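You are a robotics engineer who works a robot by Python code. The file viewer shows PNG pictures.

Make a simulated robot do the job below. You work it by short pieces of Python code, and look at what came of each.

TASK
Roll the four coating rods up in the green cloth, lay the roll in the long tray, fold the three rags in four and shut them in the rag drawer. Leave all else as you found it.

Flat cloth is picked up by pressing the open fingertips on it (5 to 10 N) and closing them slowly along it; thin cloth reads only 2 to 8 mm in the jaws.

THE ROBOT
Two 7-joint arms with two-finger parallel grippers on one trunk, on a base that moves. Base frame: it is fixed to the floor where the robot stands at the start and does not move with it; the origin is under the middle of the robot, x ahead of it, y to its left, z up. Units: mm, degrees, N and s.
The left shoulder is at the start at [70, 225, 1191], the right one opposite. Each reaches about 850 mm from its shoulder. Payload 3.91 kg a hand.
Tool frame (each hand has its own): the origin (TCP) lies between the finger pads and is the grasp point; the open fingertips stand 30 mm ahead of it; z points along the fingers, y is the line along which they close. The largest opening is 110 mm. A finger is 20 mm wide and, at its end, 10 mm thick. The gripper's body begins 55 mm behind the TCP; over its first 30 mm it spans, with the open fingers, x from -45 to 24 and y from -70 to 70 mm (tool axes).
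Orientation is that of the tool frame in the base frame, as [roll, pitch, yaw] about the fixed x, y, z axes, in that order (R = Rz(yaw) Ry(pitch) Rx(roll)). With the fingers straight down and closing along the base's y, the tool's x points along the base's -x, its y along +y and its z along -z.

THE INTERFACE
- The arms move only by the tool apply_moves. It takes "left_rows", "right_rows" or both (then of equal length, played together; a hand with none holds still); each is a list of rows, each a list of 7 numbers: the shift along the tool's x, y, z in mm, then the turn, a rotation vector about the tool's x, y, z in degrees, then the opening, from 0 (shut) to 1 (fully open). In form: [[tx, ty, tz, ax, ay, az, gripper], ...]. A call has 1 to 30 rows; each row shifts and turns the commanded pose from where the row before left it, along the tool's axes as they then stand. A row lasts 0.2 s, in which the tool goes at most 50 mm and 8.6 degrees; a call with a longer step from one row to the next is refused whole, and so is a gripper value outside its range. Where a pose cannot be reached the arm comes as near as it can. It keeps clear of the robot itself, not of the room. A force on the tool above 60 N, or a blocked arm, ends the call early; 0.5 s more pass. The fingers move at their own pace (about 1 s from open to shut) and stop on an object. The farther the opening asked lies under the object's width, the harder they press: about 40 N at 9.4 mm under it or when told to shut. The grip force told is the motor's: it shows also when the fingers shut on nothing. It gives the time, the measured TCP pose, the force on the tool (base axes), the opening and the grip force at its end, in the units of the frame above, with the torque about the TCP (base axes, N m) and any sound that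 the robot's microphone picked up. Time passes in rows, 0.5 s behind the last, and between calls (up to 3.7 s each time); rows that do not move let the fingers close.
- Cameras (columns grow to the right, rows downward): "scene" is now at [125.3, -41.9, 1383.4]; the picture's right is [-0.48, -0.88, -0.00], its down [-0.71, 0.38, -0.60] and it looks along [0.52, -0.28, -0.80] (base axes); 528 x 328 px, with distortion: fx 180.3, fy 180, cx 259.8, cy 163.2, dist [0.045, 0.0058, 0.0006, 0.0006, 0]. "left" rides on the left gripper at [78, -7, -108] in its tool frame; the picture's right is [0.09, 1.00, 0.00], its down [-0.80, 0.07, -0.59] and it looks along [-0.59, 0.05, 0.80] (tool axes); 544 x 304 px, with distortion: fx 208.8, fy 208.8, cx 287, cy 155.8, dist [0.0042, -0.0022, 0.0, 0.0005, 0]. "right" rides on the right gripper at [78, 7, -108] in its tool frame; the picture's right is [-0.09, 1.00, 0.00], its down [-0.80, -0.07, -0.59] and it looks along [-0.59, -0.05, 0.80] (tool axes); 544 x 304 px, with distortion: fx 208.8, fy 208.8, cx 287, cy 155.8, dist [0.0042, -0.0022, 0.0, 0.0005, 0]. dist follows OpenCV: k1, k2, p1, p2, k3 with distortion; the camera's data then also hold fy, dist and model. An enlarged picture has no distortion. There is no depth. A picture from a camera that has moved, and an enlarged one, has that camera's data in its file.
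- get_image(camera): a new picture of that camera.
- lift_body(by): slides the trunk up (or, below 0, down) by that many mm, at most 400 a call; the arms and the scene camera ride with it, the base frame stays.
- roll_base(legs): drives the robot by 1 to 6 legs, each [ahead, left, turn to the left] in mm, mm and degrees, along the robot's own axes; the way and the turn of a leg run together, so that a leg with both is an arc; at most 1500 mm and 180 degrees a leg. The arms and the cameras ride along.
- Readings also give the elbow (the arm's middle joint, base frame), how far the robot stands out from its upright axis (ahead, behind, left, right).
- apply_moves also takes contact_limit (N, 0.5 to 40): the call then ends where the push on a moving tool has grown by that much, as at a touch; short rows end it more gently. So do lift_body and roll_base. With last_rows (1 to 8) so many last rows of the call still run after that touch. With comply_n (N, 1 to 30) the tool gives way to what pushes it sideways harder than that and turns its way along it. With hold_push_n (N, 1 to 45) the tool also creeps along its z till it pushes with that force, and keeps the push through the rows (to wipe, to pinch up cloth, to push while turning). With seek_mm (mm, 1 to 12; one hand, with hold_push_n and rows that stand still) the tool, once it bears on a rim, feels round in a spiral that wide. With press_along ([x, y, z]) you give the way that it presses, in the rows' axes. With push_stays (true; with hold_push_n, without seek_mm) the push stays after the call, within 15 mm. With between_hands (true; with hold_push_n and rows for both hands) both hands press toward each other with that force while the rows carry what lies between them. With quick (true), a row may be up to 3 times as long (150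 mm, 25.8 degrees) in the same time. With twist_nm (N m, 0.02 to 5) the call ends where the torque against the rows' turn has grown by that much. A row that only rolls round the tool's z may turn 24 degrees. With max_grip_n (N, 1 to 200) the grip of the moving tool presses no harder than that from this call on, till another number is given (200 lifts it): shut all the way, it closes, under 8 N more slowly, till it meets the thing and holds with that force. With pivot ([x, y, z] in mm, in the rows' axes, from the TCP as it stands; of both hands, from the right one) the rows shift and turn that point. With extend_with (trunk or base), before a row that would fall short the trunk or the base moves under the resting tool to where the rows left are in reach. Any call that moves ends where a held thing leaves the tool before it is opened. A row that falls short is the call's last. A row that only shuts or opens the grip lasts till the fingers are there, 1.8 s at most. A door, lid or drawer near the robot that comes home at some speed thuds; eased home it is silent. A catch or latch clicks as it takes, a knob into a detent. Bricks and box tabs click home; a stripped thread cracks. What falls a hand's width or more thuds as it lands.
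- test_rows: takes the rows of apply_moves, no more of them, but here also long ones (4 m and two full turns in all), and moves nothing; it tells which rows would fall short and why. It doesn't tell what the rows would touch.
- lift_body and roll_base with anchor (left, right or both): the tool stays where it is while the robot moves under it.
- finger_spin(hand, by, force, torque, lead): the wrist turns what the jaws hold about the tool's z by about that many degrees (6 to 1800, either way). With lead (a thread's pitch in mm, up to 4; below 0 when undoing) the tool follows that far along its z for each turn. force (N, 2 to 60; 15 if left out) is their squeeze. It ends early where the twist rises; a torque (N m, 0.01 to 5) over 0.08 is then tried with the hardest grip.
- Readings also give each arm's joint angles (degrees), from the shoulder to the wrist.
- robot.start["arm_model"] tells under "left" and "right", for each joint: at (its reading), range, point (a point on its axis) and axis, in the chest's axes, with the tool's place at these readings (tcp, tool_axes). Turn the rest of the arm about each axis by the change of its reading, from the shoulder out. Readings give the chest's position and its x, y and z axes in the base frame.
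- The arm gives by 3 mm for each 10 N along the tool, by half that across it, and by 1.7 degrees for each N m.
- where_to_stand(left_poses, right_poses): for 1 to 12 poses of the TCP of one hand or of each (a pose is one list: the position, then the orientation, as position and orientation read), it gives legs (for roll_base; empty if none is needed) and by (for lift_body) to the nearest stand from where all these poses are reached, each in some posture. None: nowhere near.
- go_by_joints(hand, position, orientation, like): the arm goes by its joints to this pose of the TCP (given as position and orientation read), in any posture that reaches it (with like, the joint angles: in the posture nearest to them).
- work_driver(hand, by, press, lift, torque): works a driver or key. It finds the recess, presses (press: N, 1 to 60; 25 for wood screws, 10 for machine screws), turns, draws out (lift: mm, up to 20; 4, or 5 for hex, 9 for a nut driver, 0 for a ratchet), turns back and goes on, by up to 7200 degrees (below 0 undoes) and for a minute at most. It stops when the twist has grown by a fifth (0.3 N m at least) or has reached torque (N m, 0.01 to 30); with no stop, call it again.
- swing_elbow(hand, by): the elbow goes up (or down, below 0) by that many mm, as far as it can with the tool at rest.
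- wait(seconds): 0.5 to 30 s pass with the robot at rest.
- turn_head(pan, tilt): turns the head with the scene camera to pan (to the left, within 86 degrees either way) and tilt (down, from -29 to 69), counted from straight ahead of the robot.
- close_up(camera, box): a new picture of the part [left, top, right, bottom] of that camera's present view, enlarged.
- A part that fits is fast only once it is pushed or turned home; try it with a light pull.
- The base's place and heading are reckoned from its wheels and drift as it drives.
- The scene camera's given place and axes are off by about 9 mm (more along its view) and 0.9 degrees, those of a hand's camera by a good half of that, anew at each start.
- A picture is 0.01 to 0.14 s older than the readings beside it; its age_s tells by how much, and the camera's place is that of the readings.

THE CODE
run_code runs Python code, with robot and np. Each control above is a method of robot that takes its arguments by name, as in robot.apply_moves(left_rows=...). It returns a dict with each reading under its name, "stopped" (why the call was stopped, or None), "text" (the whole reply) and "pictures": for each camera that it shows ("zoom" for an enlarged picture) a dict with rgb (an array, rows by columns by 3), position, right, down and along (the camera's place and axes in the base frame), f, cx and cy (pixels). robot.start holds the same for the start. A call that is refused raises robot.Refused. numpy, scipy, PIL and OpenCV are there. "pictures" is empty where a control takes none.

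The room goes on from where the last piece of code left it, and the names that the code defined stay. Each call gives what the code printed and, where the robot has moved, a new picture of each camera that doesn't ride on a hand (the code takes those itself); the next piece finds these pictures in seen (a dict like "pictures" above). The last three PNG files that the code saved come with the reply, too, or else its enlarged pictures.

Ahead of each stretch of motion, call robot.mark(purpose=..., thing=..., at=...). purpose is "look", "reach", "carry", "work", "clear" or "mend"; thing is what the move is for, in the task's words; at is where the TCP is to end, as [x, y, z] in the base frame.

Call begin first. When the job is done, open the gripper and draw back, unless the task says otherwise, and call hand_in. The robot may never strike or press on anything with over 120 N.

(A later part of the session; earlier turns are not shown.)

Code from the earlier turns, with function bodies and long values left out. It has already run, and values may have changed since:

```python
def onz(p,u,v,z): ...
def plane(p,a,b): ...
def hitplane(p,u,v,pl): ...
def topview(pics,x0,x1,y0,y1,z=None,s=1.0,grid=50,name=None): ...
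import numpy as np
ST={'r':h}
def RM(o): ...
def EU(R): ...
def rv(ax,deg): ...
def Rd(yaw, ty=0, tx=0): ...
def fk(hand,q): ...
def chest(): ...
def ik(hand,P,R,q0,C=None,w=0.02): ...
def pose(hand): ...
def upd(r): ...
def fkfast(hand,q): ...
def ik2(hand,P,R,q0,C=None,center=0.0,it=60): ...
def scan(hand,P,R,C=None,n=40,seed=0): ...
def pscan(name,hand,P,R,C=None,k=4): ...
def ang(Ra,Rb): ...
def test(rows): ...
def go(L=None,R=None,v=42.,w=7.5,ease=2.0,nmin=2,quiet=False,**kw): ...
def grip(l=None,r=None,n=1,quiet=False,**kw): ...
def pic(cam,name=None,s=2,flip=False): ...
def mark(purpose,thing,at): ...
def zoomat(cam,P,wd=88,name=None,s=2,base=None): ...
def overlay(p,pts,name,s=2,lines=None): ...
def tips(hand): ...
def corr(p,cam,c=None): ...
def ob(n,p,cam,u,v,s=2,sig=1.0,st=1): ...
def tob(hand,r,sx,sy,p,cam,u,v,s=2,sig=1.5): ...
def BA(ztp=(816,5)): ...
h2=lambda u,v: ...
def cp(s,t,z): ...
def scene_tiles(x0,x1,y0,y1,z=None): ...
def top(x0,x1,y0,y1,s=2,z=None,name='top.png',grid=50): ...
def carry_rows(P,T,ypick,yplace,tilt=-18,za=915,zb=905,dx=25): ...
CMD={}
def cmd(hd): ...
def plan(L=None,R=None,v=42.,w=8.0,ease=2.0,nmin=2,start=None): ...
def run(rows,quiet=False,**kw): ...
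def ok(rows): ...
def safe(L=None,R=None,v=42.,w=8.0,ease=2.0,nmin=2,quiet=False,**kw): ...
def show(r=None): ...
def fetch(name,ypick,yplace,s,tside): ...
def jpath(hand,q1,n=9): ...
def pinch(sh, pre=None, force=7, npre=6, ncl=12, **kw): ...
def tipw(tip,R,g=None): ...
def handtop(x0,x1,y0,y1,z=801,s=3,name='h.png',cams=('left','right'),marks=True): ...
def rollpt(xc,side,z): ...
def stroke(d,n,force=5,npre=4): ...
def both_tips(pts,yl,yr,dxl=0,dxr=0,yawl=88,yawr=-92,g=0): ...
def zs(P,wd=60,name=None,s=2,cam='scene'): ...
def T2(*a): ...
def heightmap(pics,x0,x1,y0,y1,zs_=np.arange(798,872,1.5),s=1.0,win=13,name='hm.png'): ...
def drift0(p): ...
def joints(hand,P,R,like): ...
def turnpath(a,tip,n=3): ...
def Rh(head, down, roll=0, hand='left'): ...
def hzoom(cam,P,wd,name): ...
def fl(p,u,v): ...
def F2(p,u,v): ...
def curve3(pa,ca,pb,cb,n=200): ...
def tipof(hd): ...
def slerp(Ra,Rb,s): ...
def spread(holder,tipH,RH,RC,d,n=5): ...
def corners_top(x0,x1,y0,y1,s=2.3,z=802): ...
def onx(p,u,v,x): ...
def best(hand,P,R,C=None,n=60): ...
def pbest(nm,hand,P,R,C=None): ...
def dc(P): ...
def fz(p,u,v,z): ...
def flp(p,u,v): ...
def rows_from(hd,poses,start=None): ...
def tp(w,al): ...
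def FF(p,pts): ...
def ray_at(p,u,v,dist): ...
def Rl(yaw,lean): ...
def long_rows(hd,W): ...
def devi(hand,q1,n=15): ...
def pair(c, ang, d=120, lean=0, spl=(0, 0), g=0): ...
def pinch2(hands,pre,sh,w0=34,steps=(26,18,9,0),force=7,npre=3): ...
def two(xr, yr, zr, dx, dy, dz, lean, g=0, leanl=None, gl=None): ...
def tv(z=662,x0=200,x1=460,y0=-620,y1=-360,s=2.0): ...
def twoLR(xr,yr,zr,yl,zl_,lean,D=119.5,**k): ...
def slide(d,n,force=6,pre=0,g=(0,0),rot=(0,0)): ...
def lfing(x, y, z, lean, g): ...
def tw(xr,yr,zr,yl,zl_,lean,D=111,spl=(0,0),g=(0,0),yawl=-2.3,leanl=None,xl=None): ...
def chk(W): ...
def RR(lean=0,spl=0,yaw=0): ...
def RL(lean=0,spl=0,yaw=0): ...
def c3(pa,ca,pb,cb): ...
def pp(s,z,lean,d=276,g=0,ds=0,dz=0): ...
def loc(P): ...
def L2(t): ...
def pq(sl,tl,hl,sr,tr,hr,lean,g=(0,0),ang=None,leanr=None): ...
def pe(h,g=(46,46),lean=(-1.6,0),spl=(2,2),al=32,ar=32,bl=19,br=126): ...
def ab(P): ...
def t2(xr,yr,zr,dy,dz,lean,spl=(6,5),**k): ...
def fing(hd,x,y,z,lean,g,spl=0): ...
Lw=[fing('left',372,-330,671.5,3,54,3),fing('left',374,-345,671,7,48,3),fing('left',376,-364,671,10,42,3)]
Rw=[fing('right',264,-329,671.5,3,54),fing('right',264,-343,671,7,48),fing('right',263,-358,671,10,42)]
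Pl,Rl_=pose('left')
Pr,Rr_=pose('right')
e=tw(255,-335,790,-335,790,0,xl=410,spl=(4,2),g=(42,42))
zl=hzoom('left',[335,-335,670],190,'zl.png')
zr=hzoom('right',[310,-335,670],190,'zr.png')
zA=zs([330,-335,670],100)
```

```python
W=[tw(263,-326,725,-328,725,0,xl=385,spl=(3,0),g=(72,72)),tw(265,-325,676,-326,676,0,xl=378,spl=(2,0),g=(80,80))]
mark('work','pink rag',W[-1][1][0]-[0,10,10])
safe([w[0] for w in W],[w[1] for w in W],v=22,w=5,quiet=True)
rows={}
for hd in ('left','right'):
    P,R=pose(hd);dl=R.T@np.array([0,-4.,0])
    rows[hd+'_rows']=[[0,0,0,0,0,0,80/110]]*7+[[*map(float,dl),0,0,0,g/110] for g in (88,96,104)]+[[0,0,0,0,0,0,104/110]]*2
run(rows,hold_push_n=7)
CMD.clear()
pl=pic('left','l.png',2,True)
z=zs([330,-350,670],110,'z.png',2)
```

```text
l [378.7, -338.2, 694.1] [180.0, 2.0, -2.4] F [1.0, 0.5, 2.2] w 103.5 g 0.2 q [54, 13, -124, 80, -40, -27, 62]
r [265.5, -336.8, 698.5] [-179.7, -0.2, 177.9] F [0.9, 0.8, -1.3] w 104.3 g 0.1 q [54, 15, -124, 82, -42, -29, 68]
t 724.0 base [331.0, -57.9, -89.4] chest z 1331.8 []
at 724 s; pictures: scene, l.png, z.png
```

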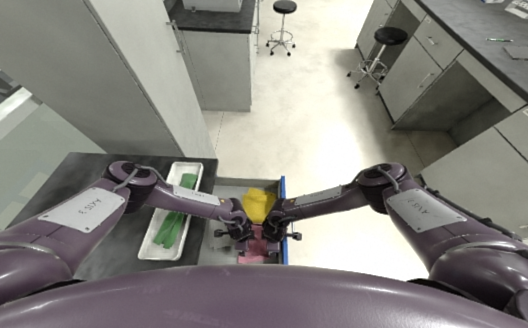

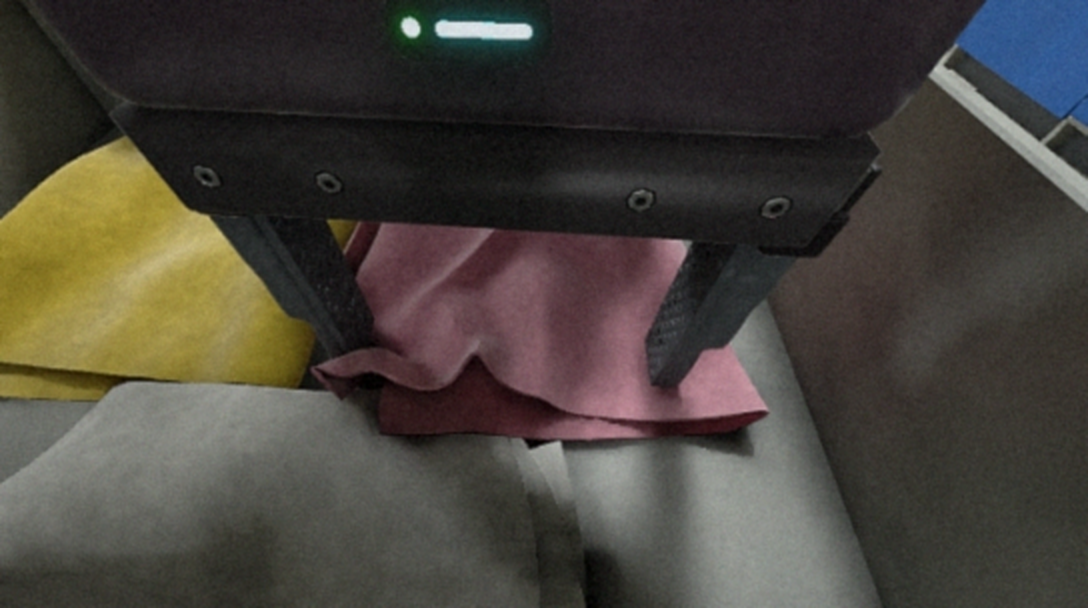

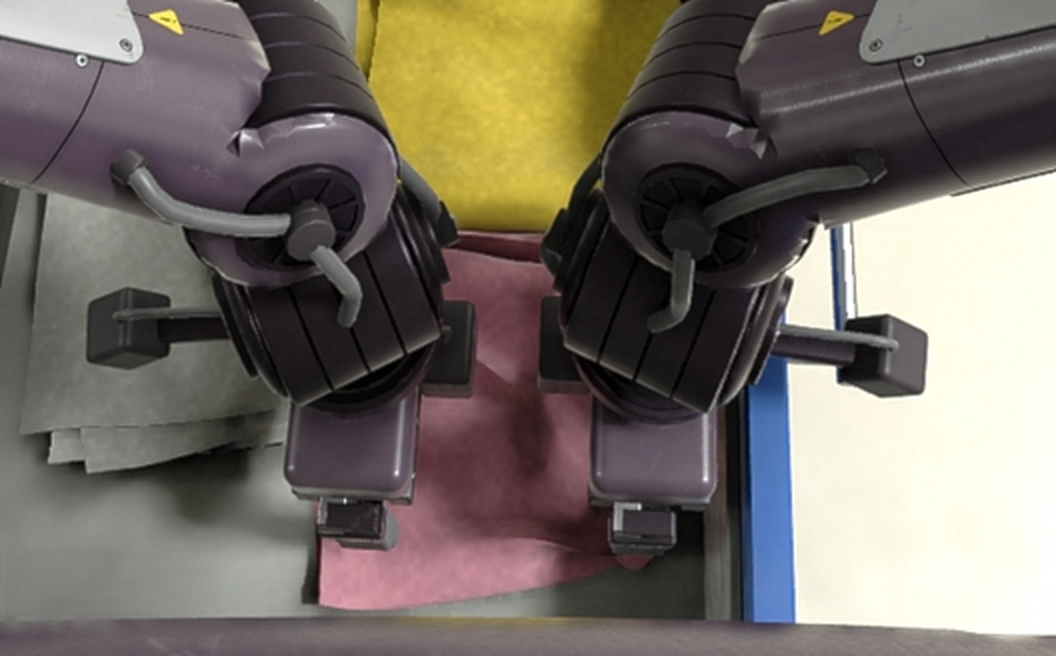

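```python
Pl,Rl_=pose('left');Pr,Rr_=pose('right')
e=tw(245,-330,800,-330,800,0,xl=425,spl=(5,3),g=(104,104))
mark('clear','pink rag',e[1][0])
safe([(Pl+[0,0,32],Rl_,104),e[0]],[(Pr+[0,0,34],Rr_,104),e[1]],v=24,w=5)
pl=pic('left','l.png',2,True)
pr=pic('right',None,2,True)
zl=hzoom('left',[335,-335,670],190,None) if False else zs([335,-335,670],190,cam='left');zr=zs([310,-335,670],190,cam='right')
z=zs([330,-335,670],100,'z.png',2)
H_,C_=heightmap2([z,zl,zr],230,425,-420,-240,zs_=np.arange(657,705,1.2),name='hm.png')
```

```text
l [427.6, -329.8, 829.5] [179.8, 4.9, -2.3] F [0.2, 1.2, 0.4] w 103.5 g 0.0 q [69, 34, -120, 113, -51, -31, 69]
r [243.4, -330.8, 829.2] [179.7, 2.8, 177.4] F [1.8, -1.1, -1.9] w 104.3 g 0.0 q [67, 30, -118, 112, -56, -32, 78]
t 726.3 base [331.0, -57.9, -89.4] chest z 1330.9 []
at 726 s; pictures: scene, l.png, z.png, hm.png
```

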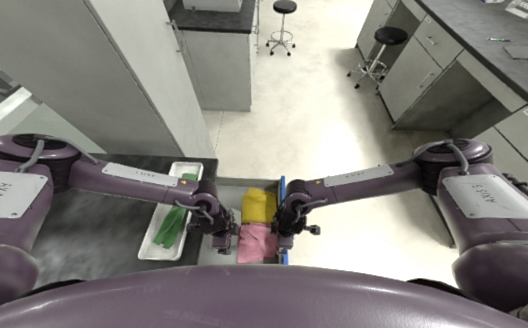

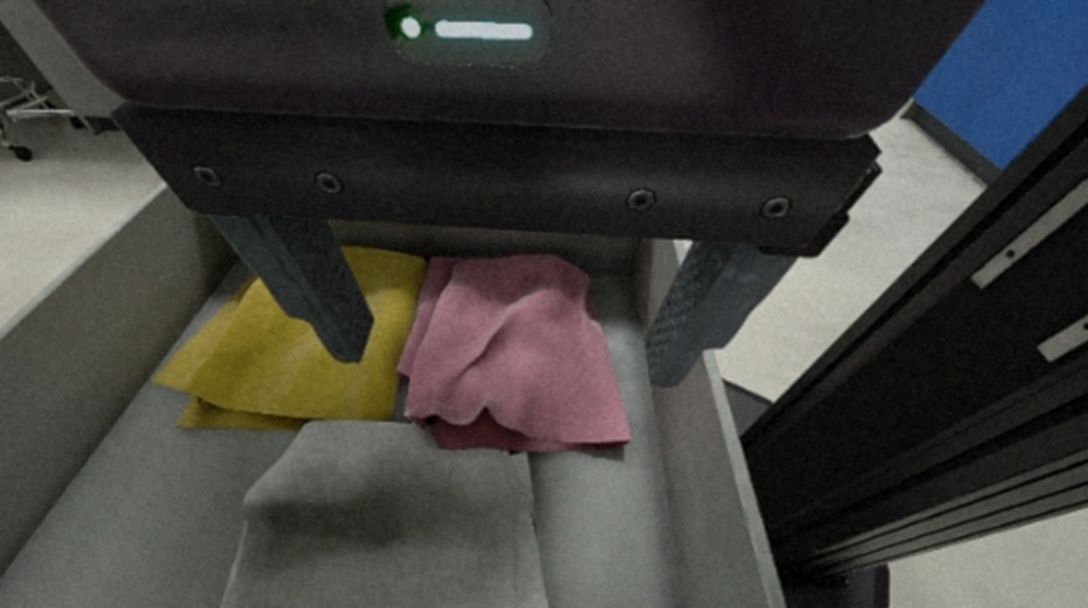

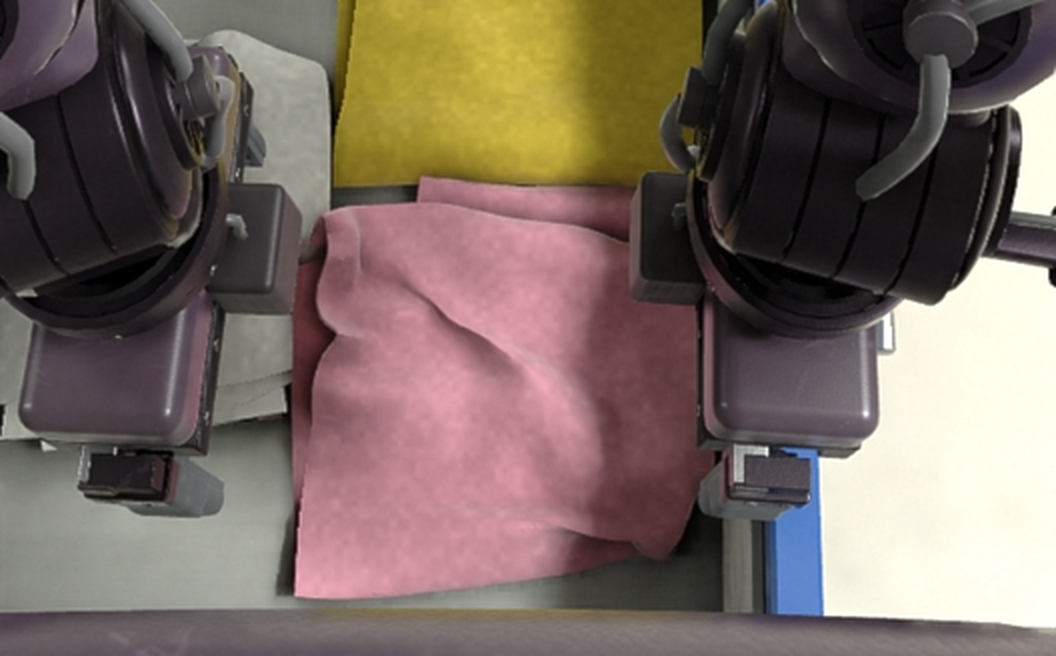

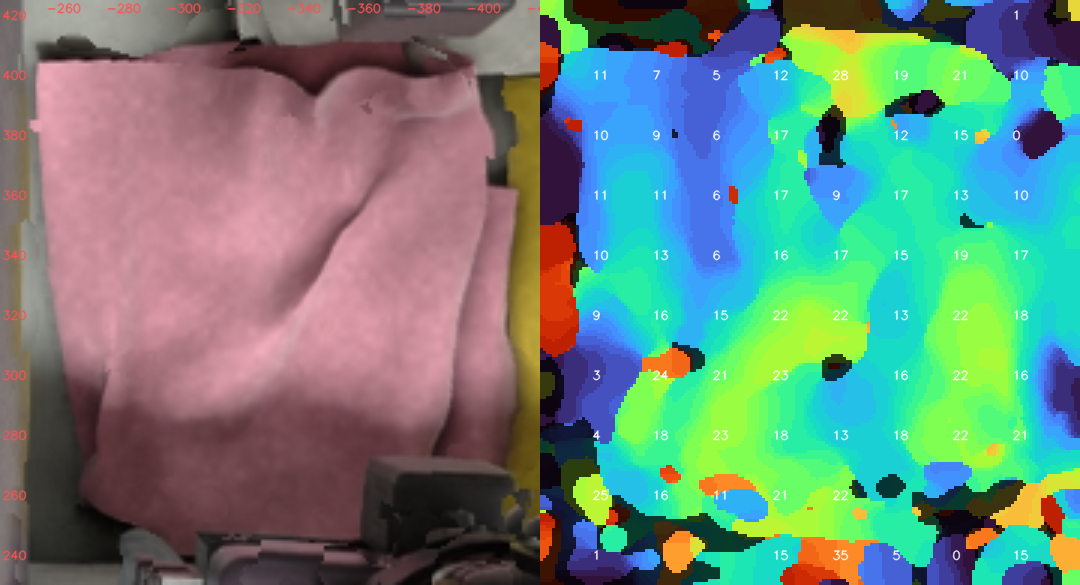

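```python
DUv=np.array([np.cos(np.radians(-2.3)),np.sin(np.radians(-2.3)),0])
def rp(x,y,z,spl,g=0):
    v=np.array([-DUv[1],DUv[0],0]);return tipw([x,y,z],rv(v,-spl)@Rd(177.7),g)
wl=tw(0,0,0,-270,985,10,xl=560,spl=(8,0),g=(104,0))[0]
Lw=[tw(0,0,0,-310,880,4,xl=480,spl=(6,0),g=(104,0))[0],wl,wl]
Rw=[rp(200,-365,812,18,70),rp(160,-390,785,38,35),rp(172,-397,737,54,0)]
print(wl[0],[w[0].round() for w in Rw])
chk(list(zip(Lw,Rw))+[(wl,rp(350,-404,736,54)),(wl,rp(545,-412,736,54))])
print('blue edges',[fz(pr,*q,770).round(1) for q in [(100,0)]] if False else '')
pr=pic('right','r.png',2,True)
z=zs([260,-400,740],200,'z.png',2)
```

```text
[ 564.4 -265.  1014.3] [array([ 191., -365.,  841.]), array([ 142., -389.,  809.]), array([ 148., -396.,  755.])]
0 every row is in reach
1 left hand would fall short: row 2 (row 2: joint 4 at its end (1 is at the shoulder); short by 86.0 mm and 4.0 degrees; the last pose is in reach with the trunk moved by 100.0 mm; with extend_with the robot looks for a place from which the rows are in reach)
blue edges
at 726 s; pictures: scene, r.png, z.png
```

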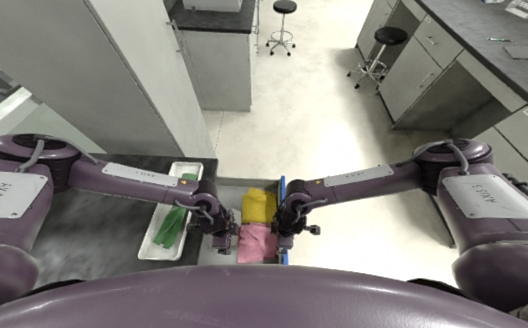

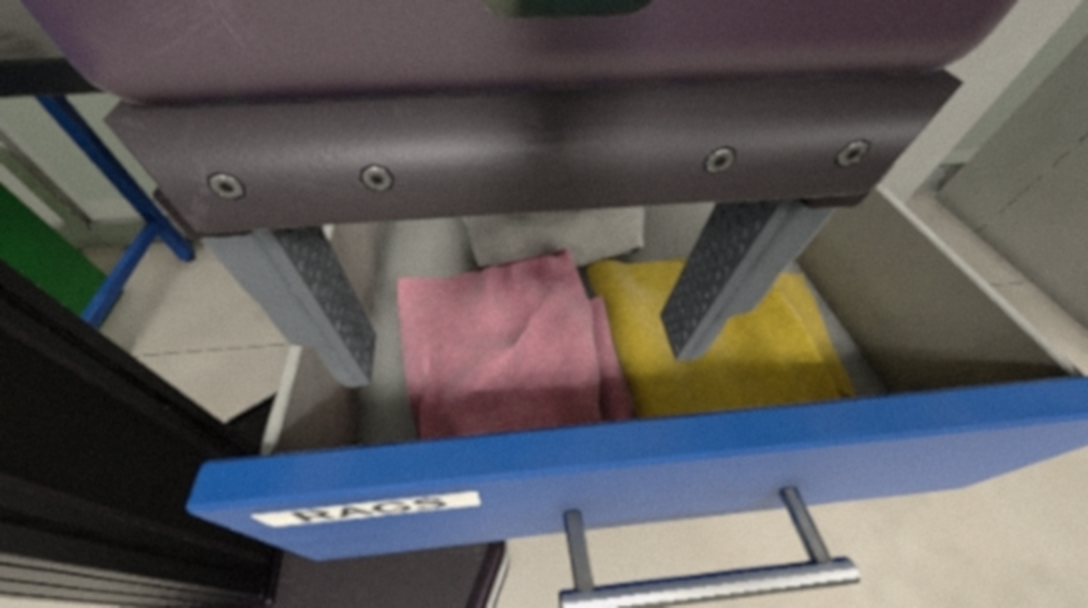

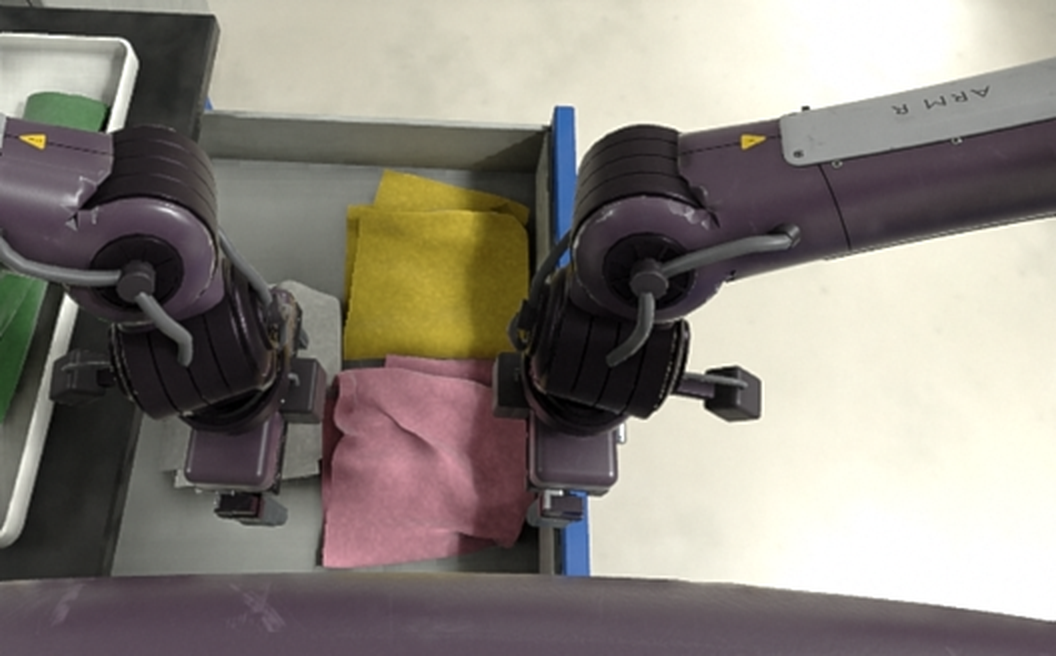

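```python
print('outer top edge',[fz(pr,*q,770).round(1) for q in [(188,510),(640,463),(1080,419)]],'inner',[fz(pr,*q,770).round(1) for q in [(202,463),(640,419)]])
print('posts',[fz(pr,*q,703.4).round(1) for q in [(573,514),(790,492)]],'bar',[fz(pr,*q,703.4).round(1) for q in [(562,600),(855,571)]])
print('bench edge',[onz(z,*h2(*q),800).round(1) for q in [(219,17),(135,430),(105,570)]])
wl=tw(0,0,0,-400,965,12,xl=575,spl=(6,0),g=(104,0))[0]
Lw=[tw(0,0,0,-350,880,5,xl=480,spl=(6,0),g=(104,0))[0],tw(0,0,0,-385,945,10,xl=545,spl=(6,0),g=(104,0))[0],wl]
chk(list(zip(Lw,Rw))+[(wl,rp(350,-404,736,54)),(wl,rp(545,-412,736,54))])
```

```text
outer top edge [array([ 211.2, -207.9,  770. ]), array([ 205.1, -373.3,  770. ]), array([ 197.8, -554.1,  770. ])] inner [array([ 227.8, -207.3,  770. ]), array([ 221.9, -378.9,  770. ])]
posts [array([ 203.8, -354. ,  703.4]), array([ 199. , -466. ,  703.4])] bar [array([ 170.6, -341.4,  703.4]), array([ 163.4, -477. ,  703.4])]
bench edge [array([ 516.5, -672.7,  800. ]), array([ 529.1, -325.8,  800. ]), array([ 533.2, -240.2,  800. ])]
0 every row is in reach
1 every row is in reach
2 every row is in reach
3 every row is in reach
4 every row is in reach
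at 726 s; pictures: scene
```

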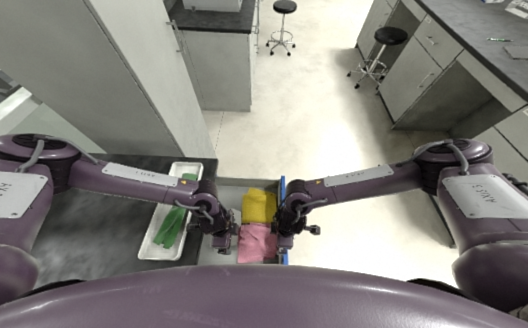

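```python
Rw=[rp(200,-370,812,18,70),rp(160,-396,788,38,35),rp(180,-404,738,54,0)]
mark('reach','rag drawer',Rw[-1][0])
safe(Lw,Rw,v=30,w=7)
z=zs([370,-410,670],190,'z.png',2)
pl=pic('left','l.png',2,True)
pr=pic('right','r.png',2,True)
```

```text
l [579.4, -393.0, 993.3] [168.0, 6.0, -3.4] F [2.4, 1.0, 1.2] w 103.5 g 0.0 q [94, 80, -115, 136, -62, -20, 47]
r [155.6, -403.0, 755.3] [179.5, 54.2, 177.2] F [1.8, 1.9, 0.6] w 0.0 g 30.8 q [47, 51, -116, 77, 1, 34, 33]
t 728.9 base [331.0, -57.9, -89.4] chest z 1331.4 []
at 729 s; pictures: scene, z.png, l.png, r.png
```

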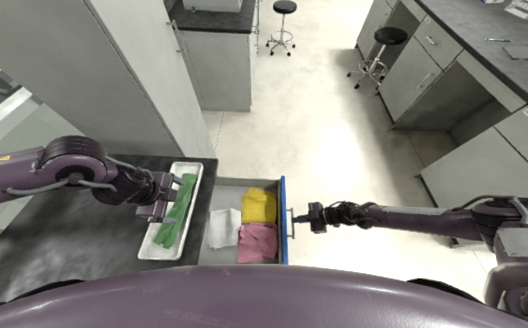

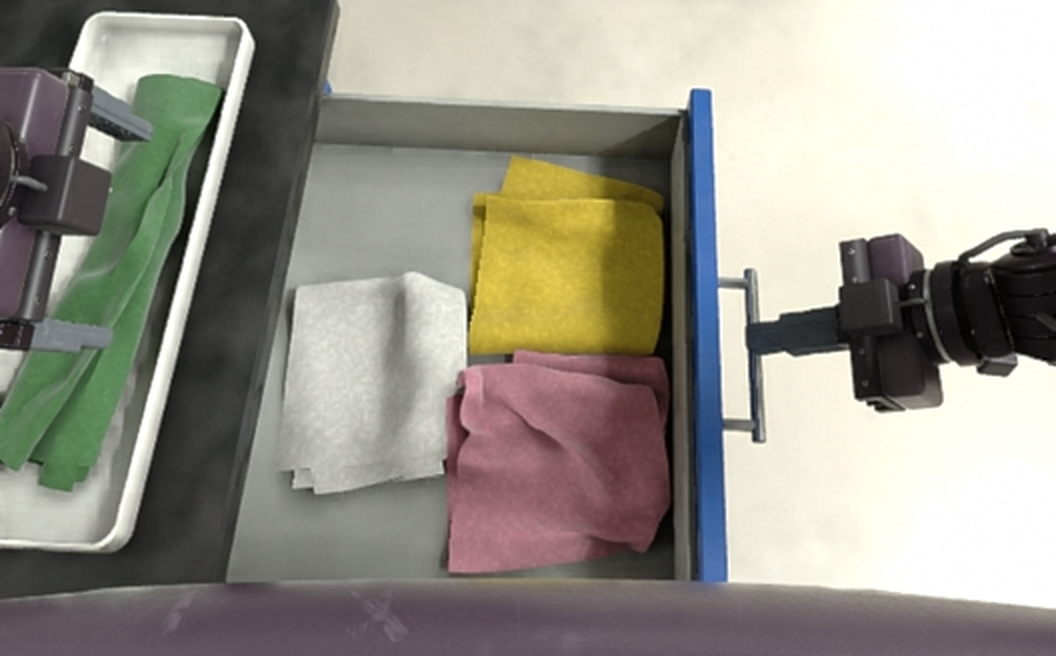

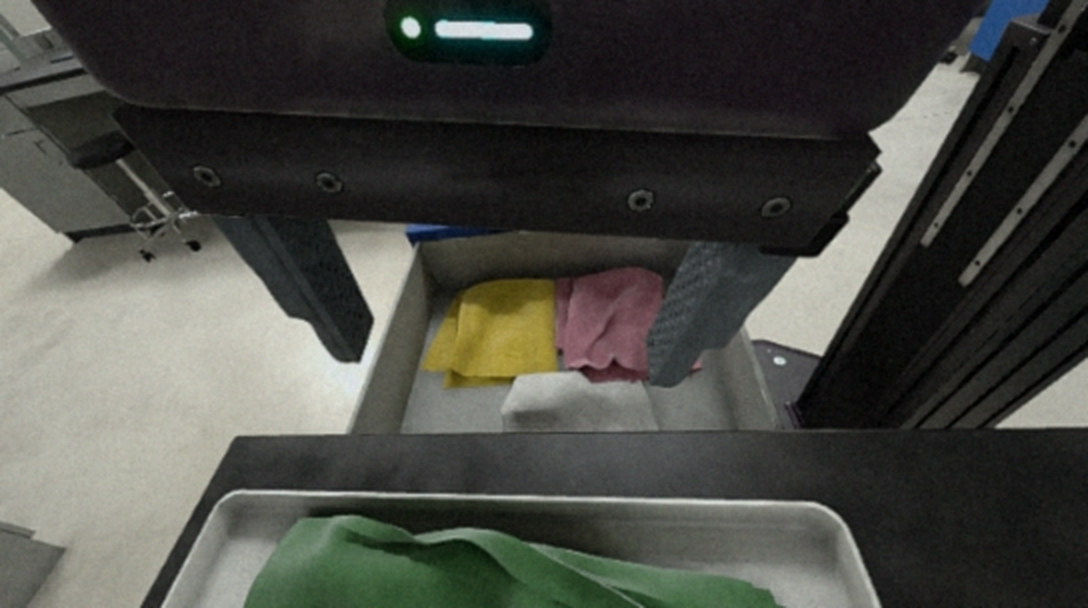

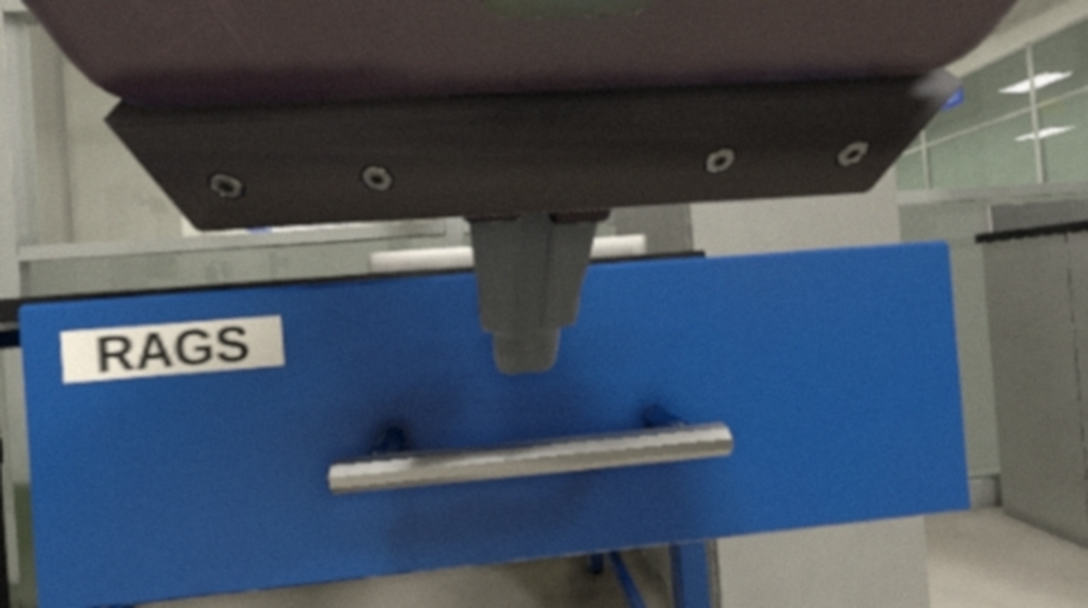

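```python
mark('work','rag drawer',rp(536,-418,738,54)[0])
safe(None,[rp(498,-416.8,738,54)],v=17,w=5,ease=3.0)
print(tipof('right'))
P,R=pose('right');dl=R.T@(DUv*4.0)
r=run({'right_rows':[[*map(float,dl),0,0,0,0.]]*13},contact_limit=16)
print(ST['r']['text'][-600:] if 'sound' in ST['r']['text'] else '',ST['r']['stopped']);CMD.clear();print(tipof('right'))
z=zs([520,-410,750],190,'z.png',2)
pr=pic('right','r.png',2,True)
```

```text
l [580.1, -392.9, 993.1] [168.1, 6.0, -3.4] F [1.7, 0.7, 1.2] w 103.5 g 0.1 q [94, 80, -115, 137, -62, -20, 47]
r [474.3, -416.0, 754.5] [179.4, 54.0, 177.1] F [-2.6, -0.2, 0.6] w 0.0 g 30.7 q [43, 12, -109, 64, -4, 10, 44]
t 733.6 base [331.0, -57.9, -89.4] chest z 1331.3 []
[ 498.6 -416.9  736.9]
l [580.3, -393.0, 993.0] [168.1, 6.0, -3.3] F [1.0, -0.2, 0.7] w 103.5 g 0.1 q [94, 80, -115, 137, -62, -20, 47]
r [508.7, -419.0, 754.2] [179.4, 53.5, 177.1] F [-1.9, -0.6, 0.0] w 0.0 g 30.3 q [43, 5, -109, 59, -4, 9, 45]
t 736.6 base [331.2, -58.0, -89.4] chest z 1330.9 ['heard: thud', "stopped in row 12 (right hand): the force on the tool changed by as much as was asked; the commanded pose now lies on the row's line, as far along as the tool got"]
 stopped in row 12 (right hand): the force on the tool changed by as much as was asked; the commanded pose now lies on the row's line, as far along as the tool got
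[ 532.8 -419.9  736.4]
at 737 s; pictures: scene, z.png, r.png
```

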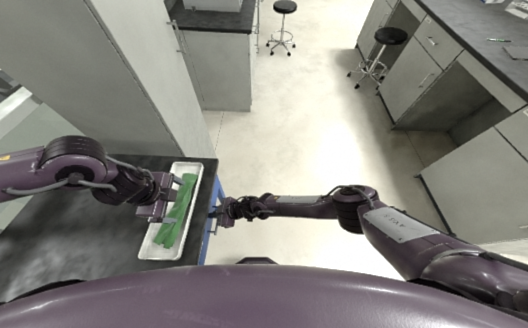

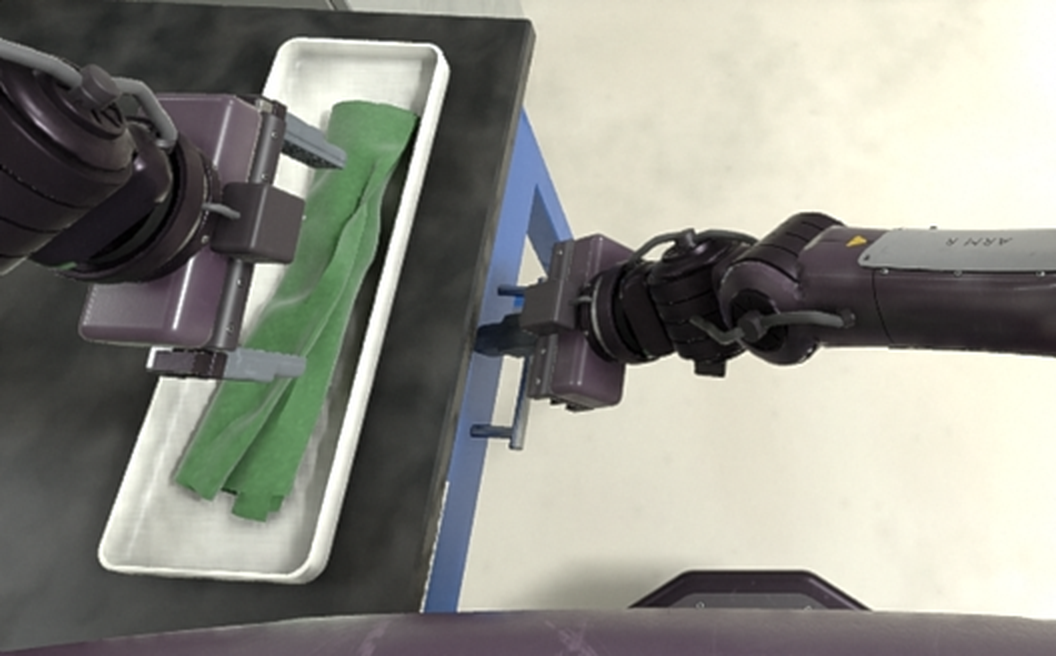

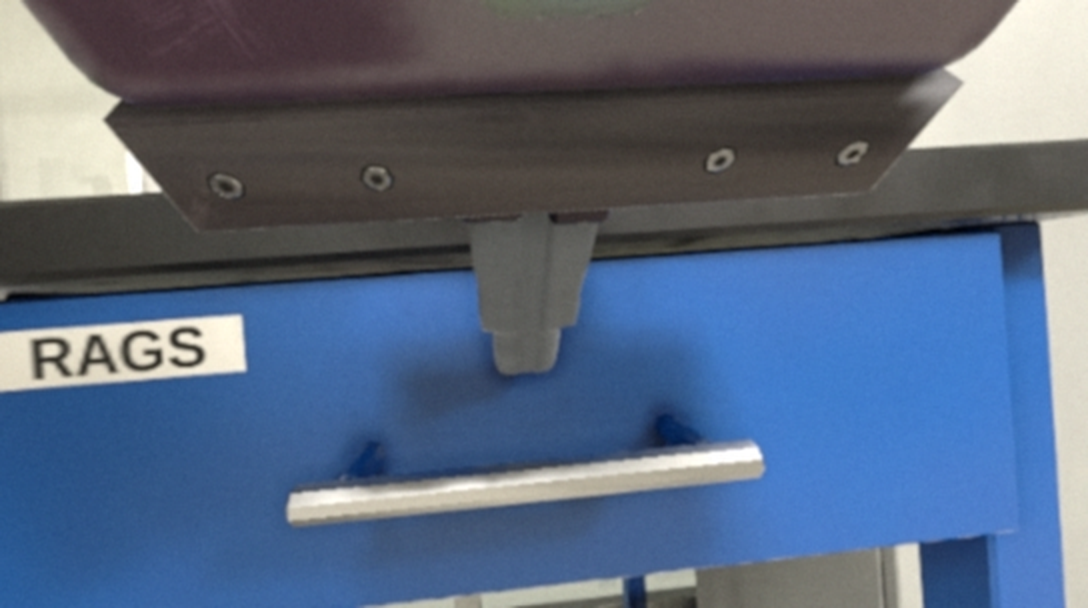

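```python
import inspect
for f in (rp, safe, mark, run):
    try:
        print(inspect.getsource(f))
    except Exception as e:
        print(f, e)
print(pose('right'), tipof('right'))
print(pose('left'), tipof('left'))
```

```text
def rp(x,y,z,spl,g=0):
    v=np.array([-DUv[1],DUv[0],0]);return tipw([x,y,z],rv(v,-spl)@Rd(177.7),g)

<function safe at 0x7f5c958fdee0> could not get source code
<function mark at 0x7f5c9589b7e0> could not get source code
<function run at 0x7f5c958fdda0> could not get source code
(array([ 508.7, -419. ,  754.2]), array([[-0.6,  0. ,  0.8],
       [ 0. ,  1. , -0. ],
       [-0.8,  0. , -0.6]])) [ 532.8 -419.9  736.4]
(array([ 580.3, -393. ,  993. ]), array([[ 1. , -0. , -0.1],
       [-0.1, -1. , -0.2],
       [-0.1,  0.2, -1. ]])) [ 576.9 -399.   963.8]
at 737 s; pictures: none, as the robot has not moved
```

```python
mark('clear','rag drawer',[370,-400,885])
r=safe(None,[rp(490,-418,762,54,0), rp(380,-400,860,35,104)],v=30,w=6)
print(r if not isinstance(r,dict) else r.get('text'))
print(pose('right'), tipof('right'))
```

```text
l [580.1, -392.9, 993.1] [168.1, 6.0, -3.4] F [0.7, -0.8, 0.6] w 103.5 g 0.0 q [94, 80, -115, 137, -62, -20, 47]
r [362.0, -397.2, 884.2] [-179.5, 35.4, 178.1] F [1.5, -0.7, -1.7] w 103.7 g 0.0 q [64, 36, -109, 109, -28, -15, 58]
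t 739.6 base [331.0, -57.9, -89.4] chest z 1330.9 []
time_s: 739.6
left_position: [580.1, -392.9, 993.1]
left_orientation: [168.1, 6.0, -3.4]
left_force: [0.7, -0.8, 0.6]
left_torque: [0.3, -0.16, -0.18]
left_width: 103.5
left_gripper_force: 0.0
left_joint angles: [93.9, 80.1, -114.8, 136.7, -61.8, -19.9, 47.3]
left_elbow: [847.0, -194.0, 1327.0]
right_position: [362.0, -397.2, 884.2]
right_orientation: [-179.5, 35.4, 178.1]
right_force: [1.5, -0.7, -1.7]
right_torque: [0.19, -0.21, 0.1]
right_width: 103.7
right_gripper_force: 0.0
right_joint angles: [64.1, 36.0, -108.6, 108.6, -28.3, -15.0, 57.5]
right_elbow: [-55.0, -358.0, 1214.0]
right joints allow a turn about the tool's z of: [170.0, -250.0]
trunk travel left (down, up): [-826.0, 114.0]
robot x, y, heading: [331.0, -57.9, -89.4]
stands out: [410.0, 260.0, 590.0, 460.0]
chest position: [329.6, -62.8, 1330.9]
chest axes: [[0.009, -1.0, -0.0031], [1.0, 0.009, -0.0009], [0.001, -0.0031, 1.0]]
head pan, tilt: [0.0, 57.9]
(array([ 362. , -397.2,  884.2]), array([[-0.8,  0. ,  0.6],
       [ 0. ,  1. , -0. ],
       [-0.6, -0. , -0.8]])) [ 379.4 -398.   859.7]
at 740 s; pictures: scene
```

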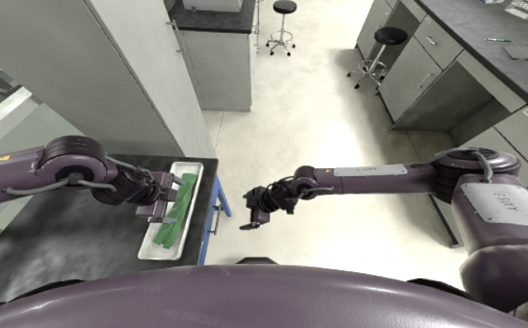

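```python
from PIL import Image
r=robot.close_up(camera='scene',box=[120,140,280,280])
Image.fromarray(r['pictures']['zoom']['rgb']).save('f1.png')
r=robot.get_image(camera='right')
im=Image.fromarray(r['pictures']['right']['rgb']); im.resize((im.width*2,im.height*2),Image.LANCZOS).save('f2.png')
r=robot.get_image(camera='left')
im=Image.fromarray(r['pictures']['left']['rgb']); im.resize((im.width*2,im.height*2),Image.LANCZOS).save('f3.png')
```

```text
at 740 s; pictures: f1.png, f2.png, f3.png
```

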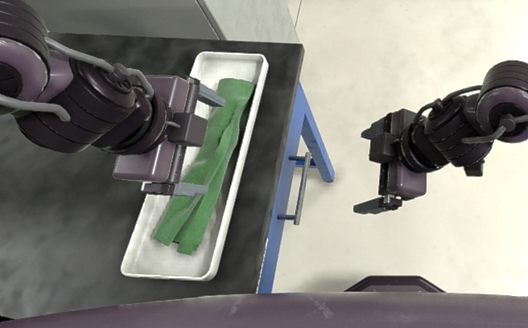

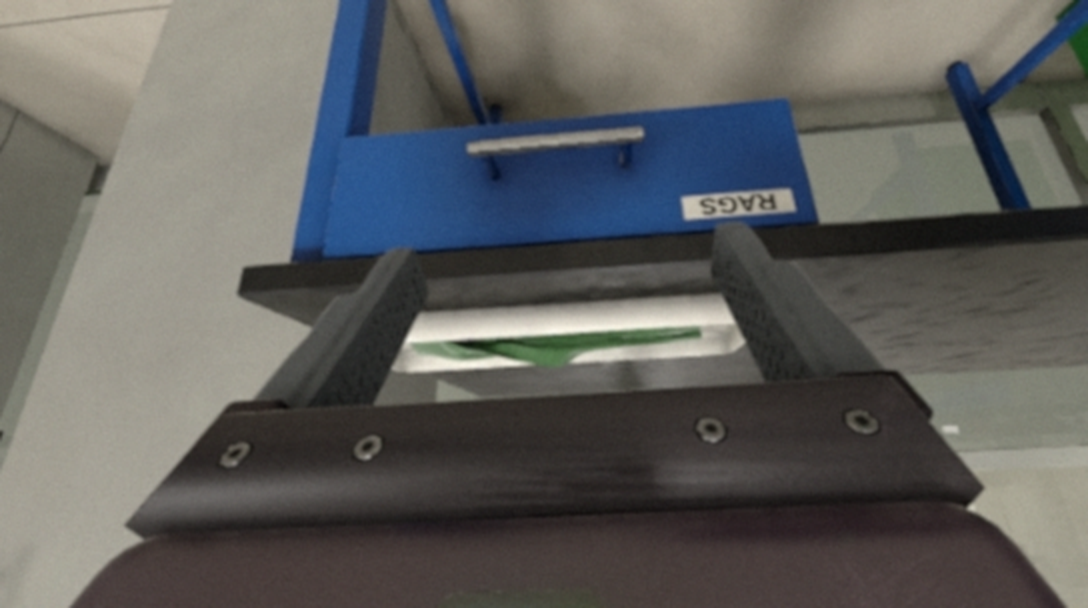

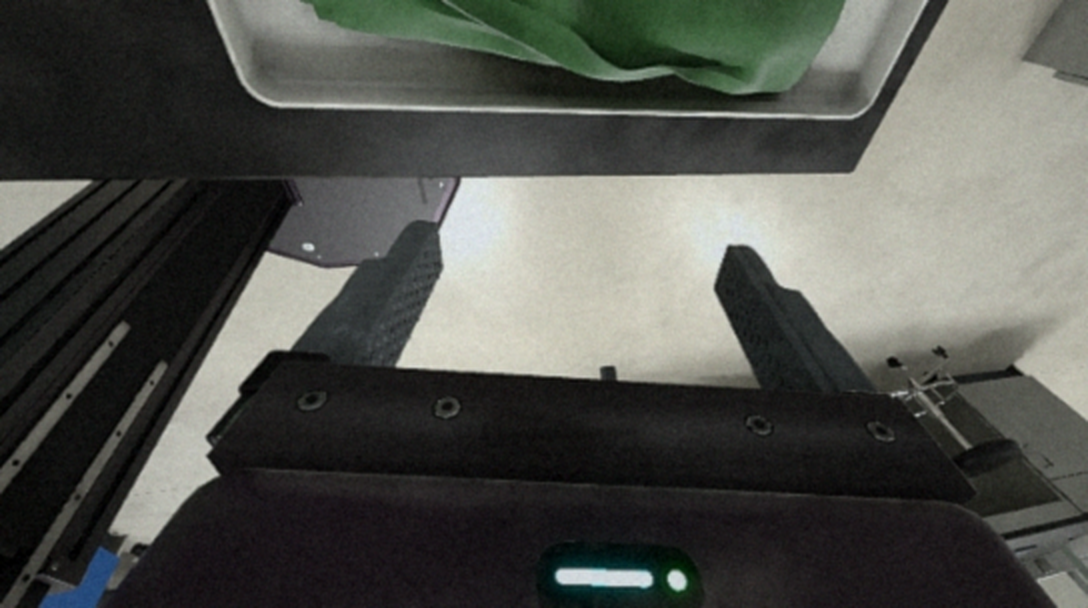

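Request:
hand_in()

```text
Handed in.
```

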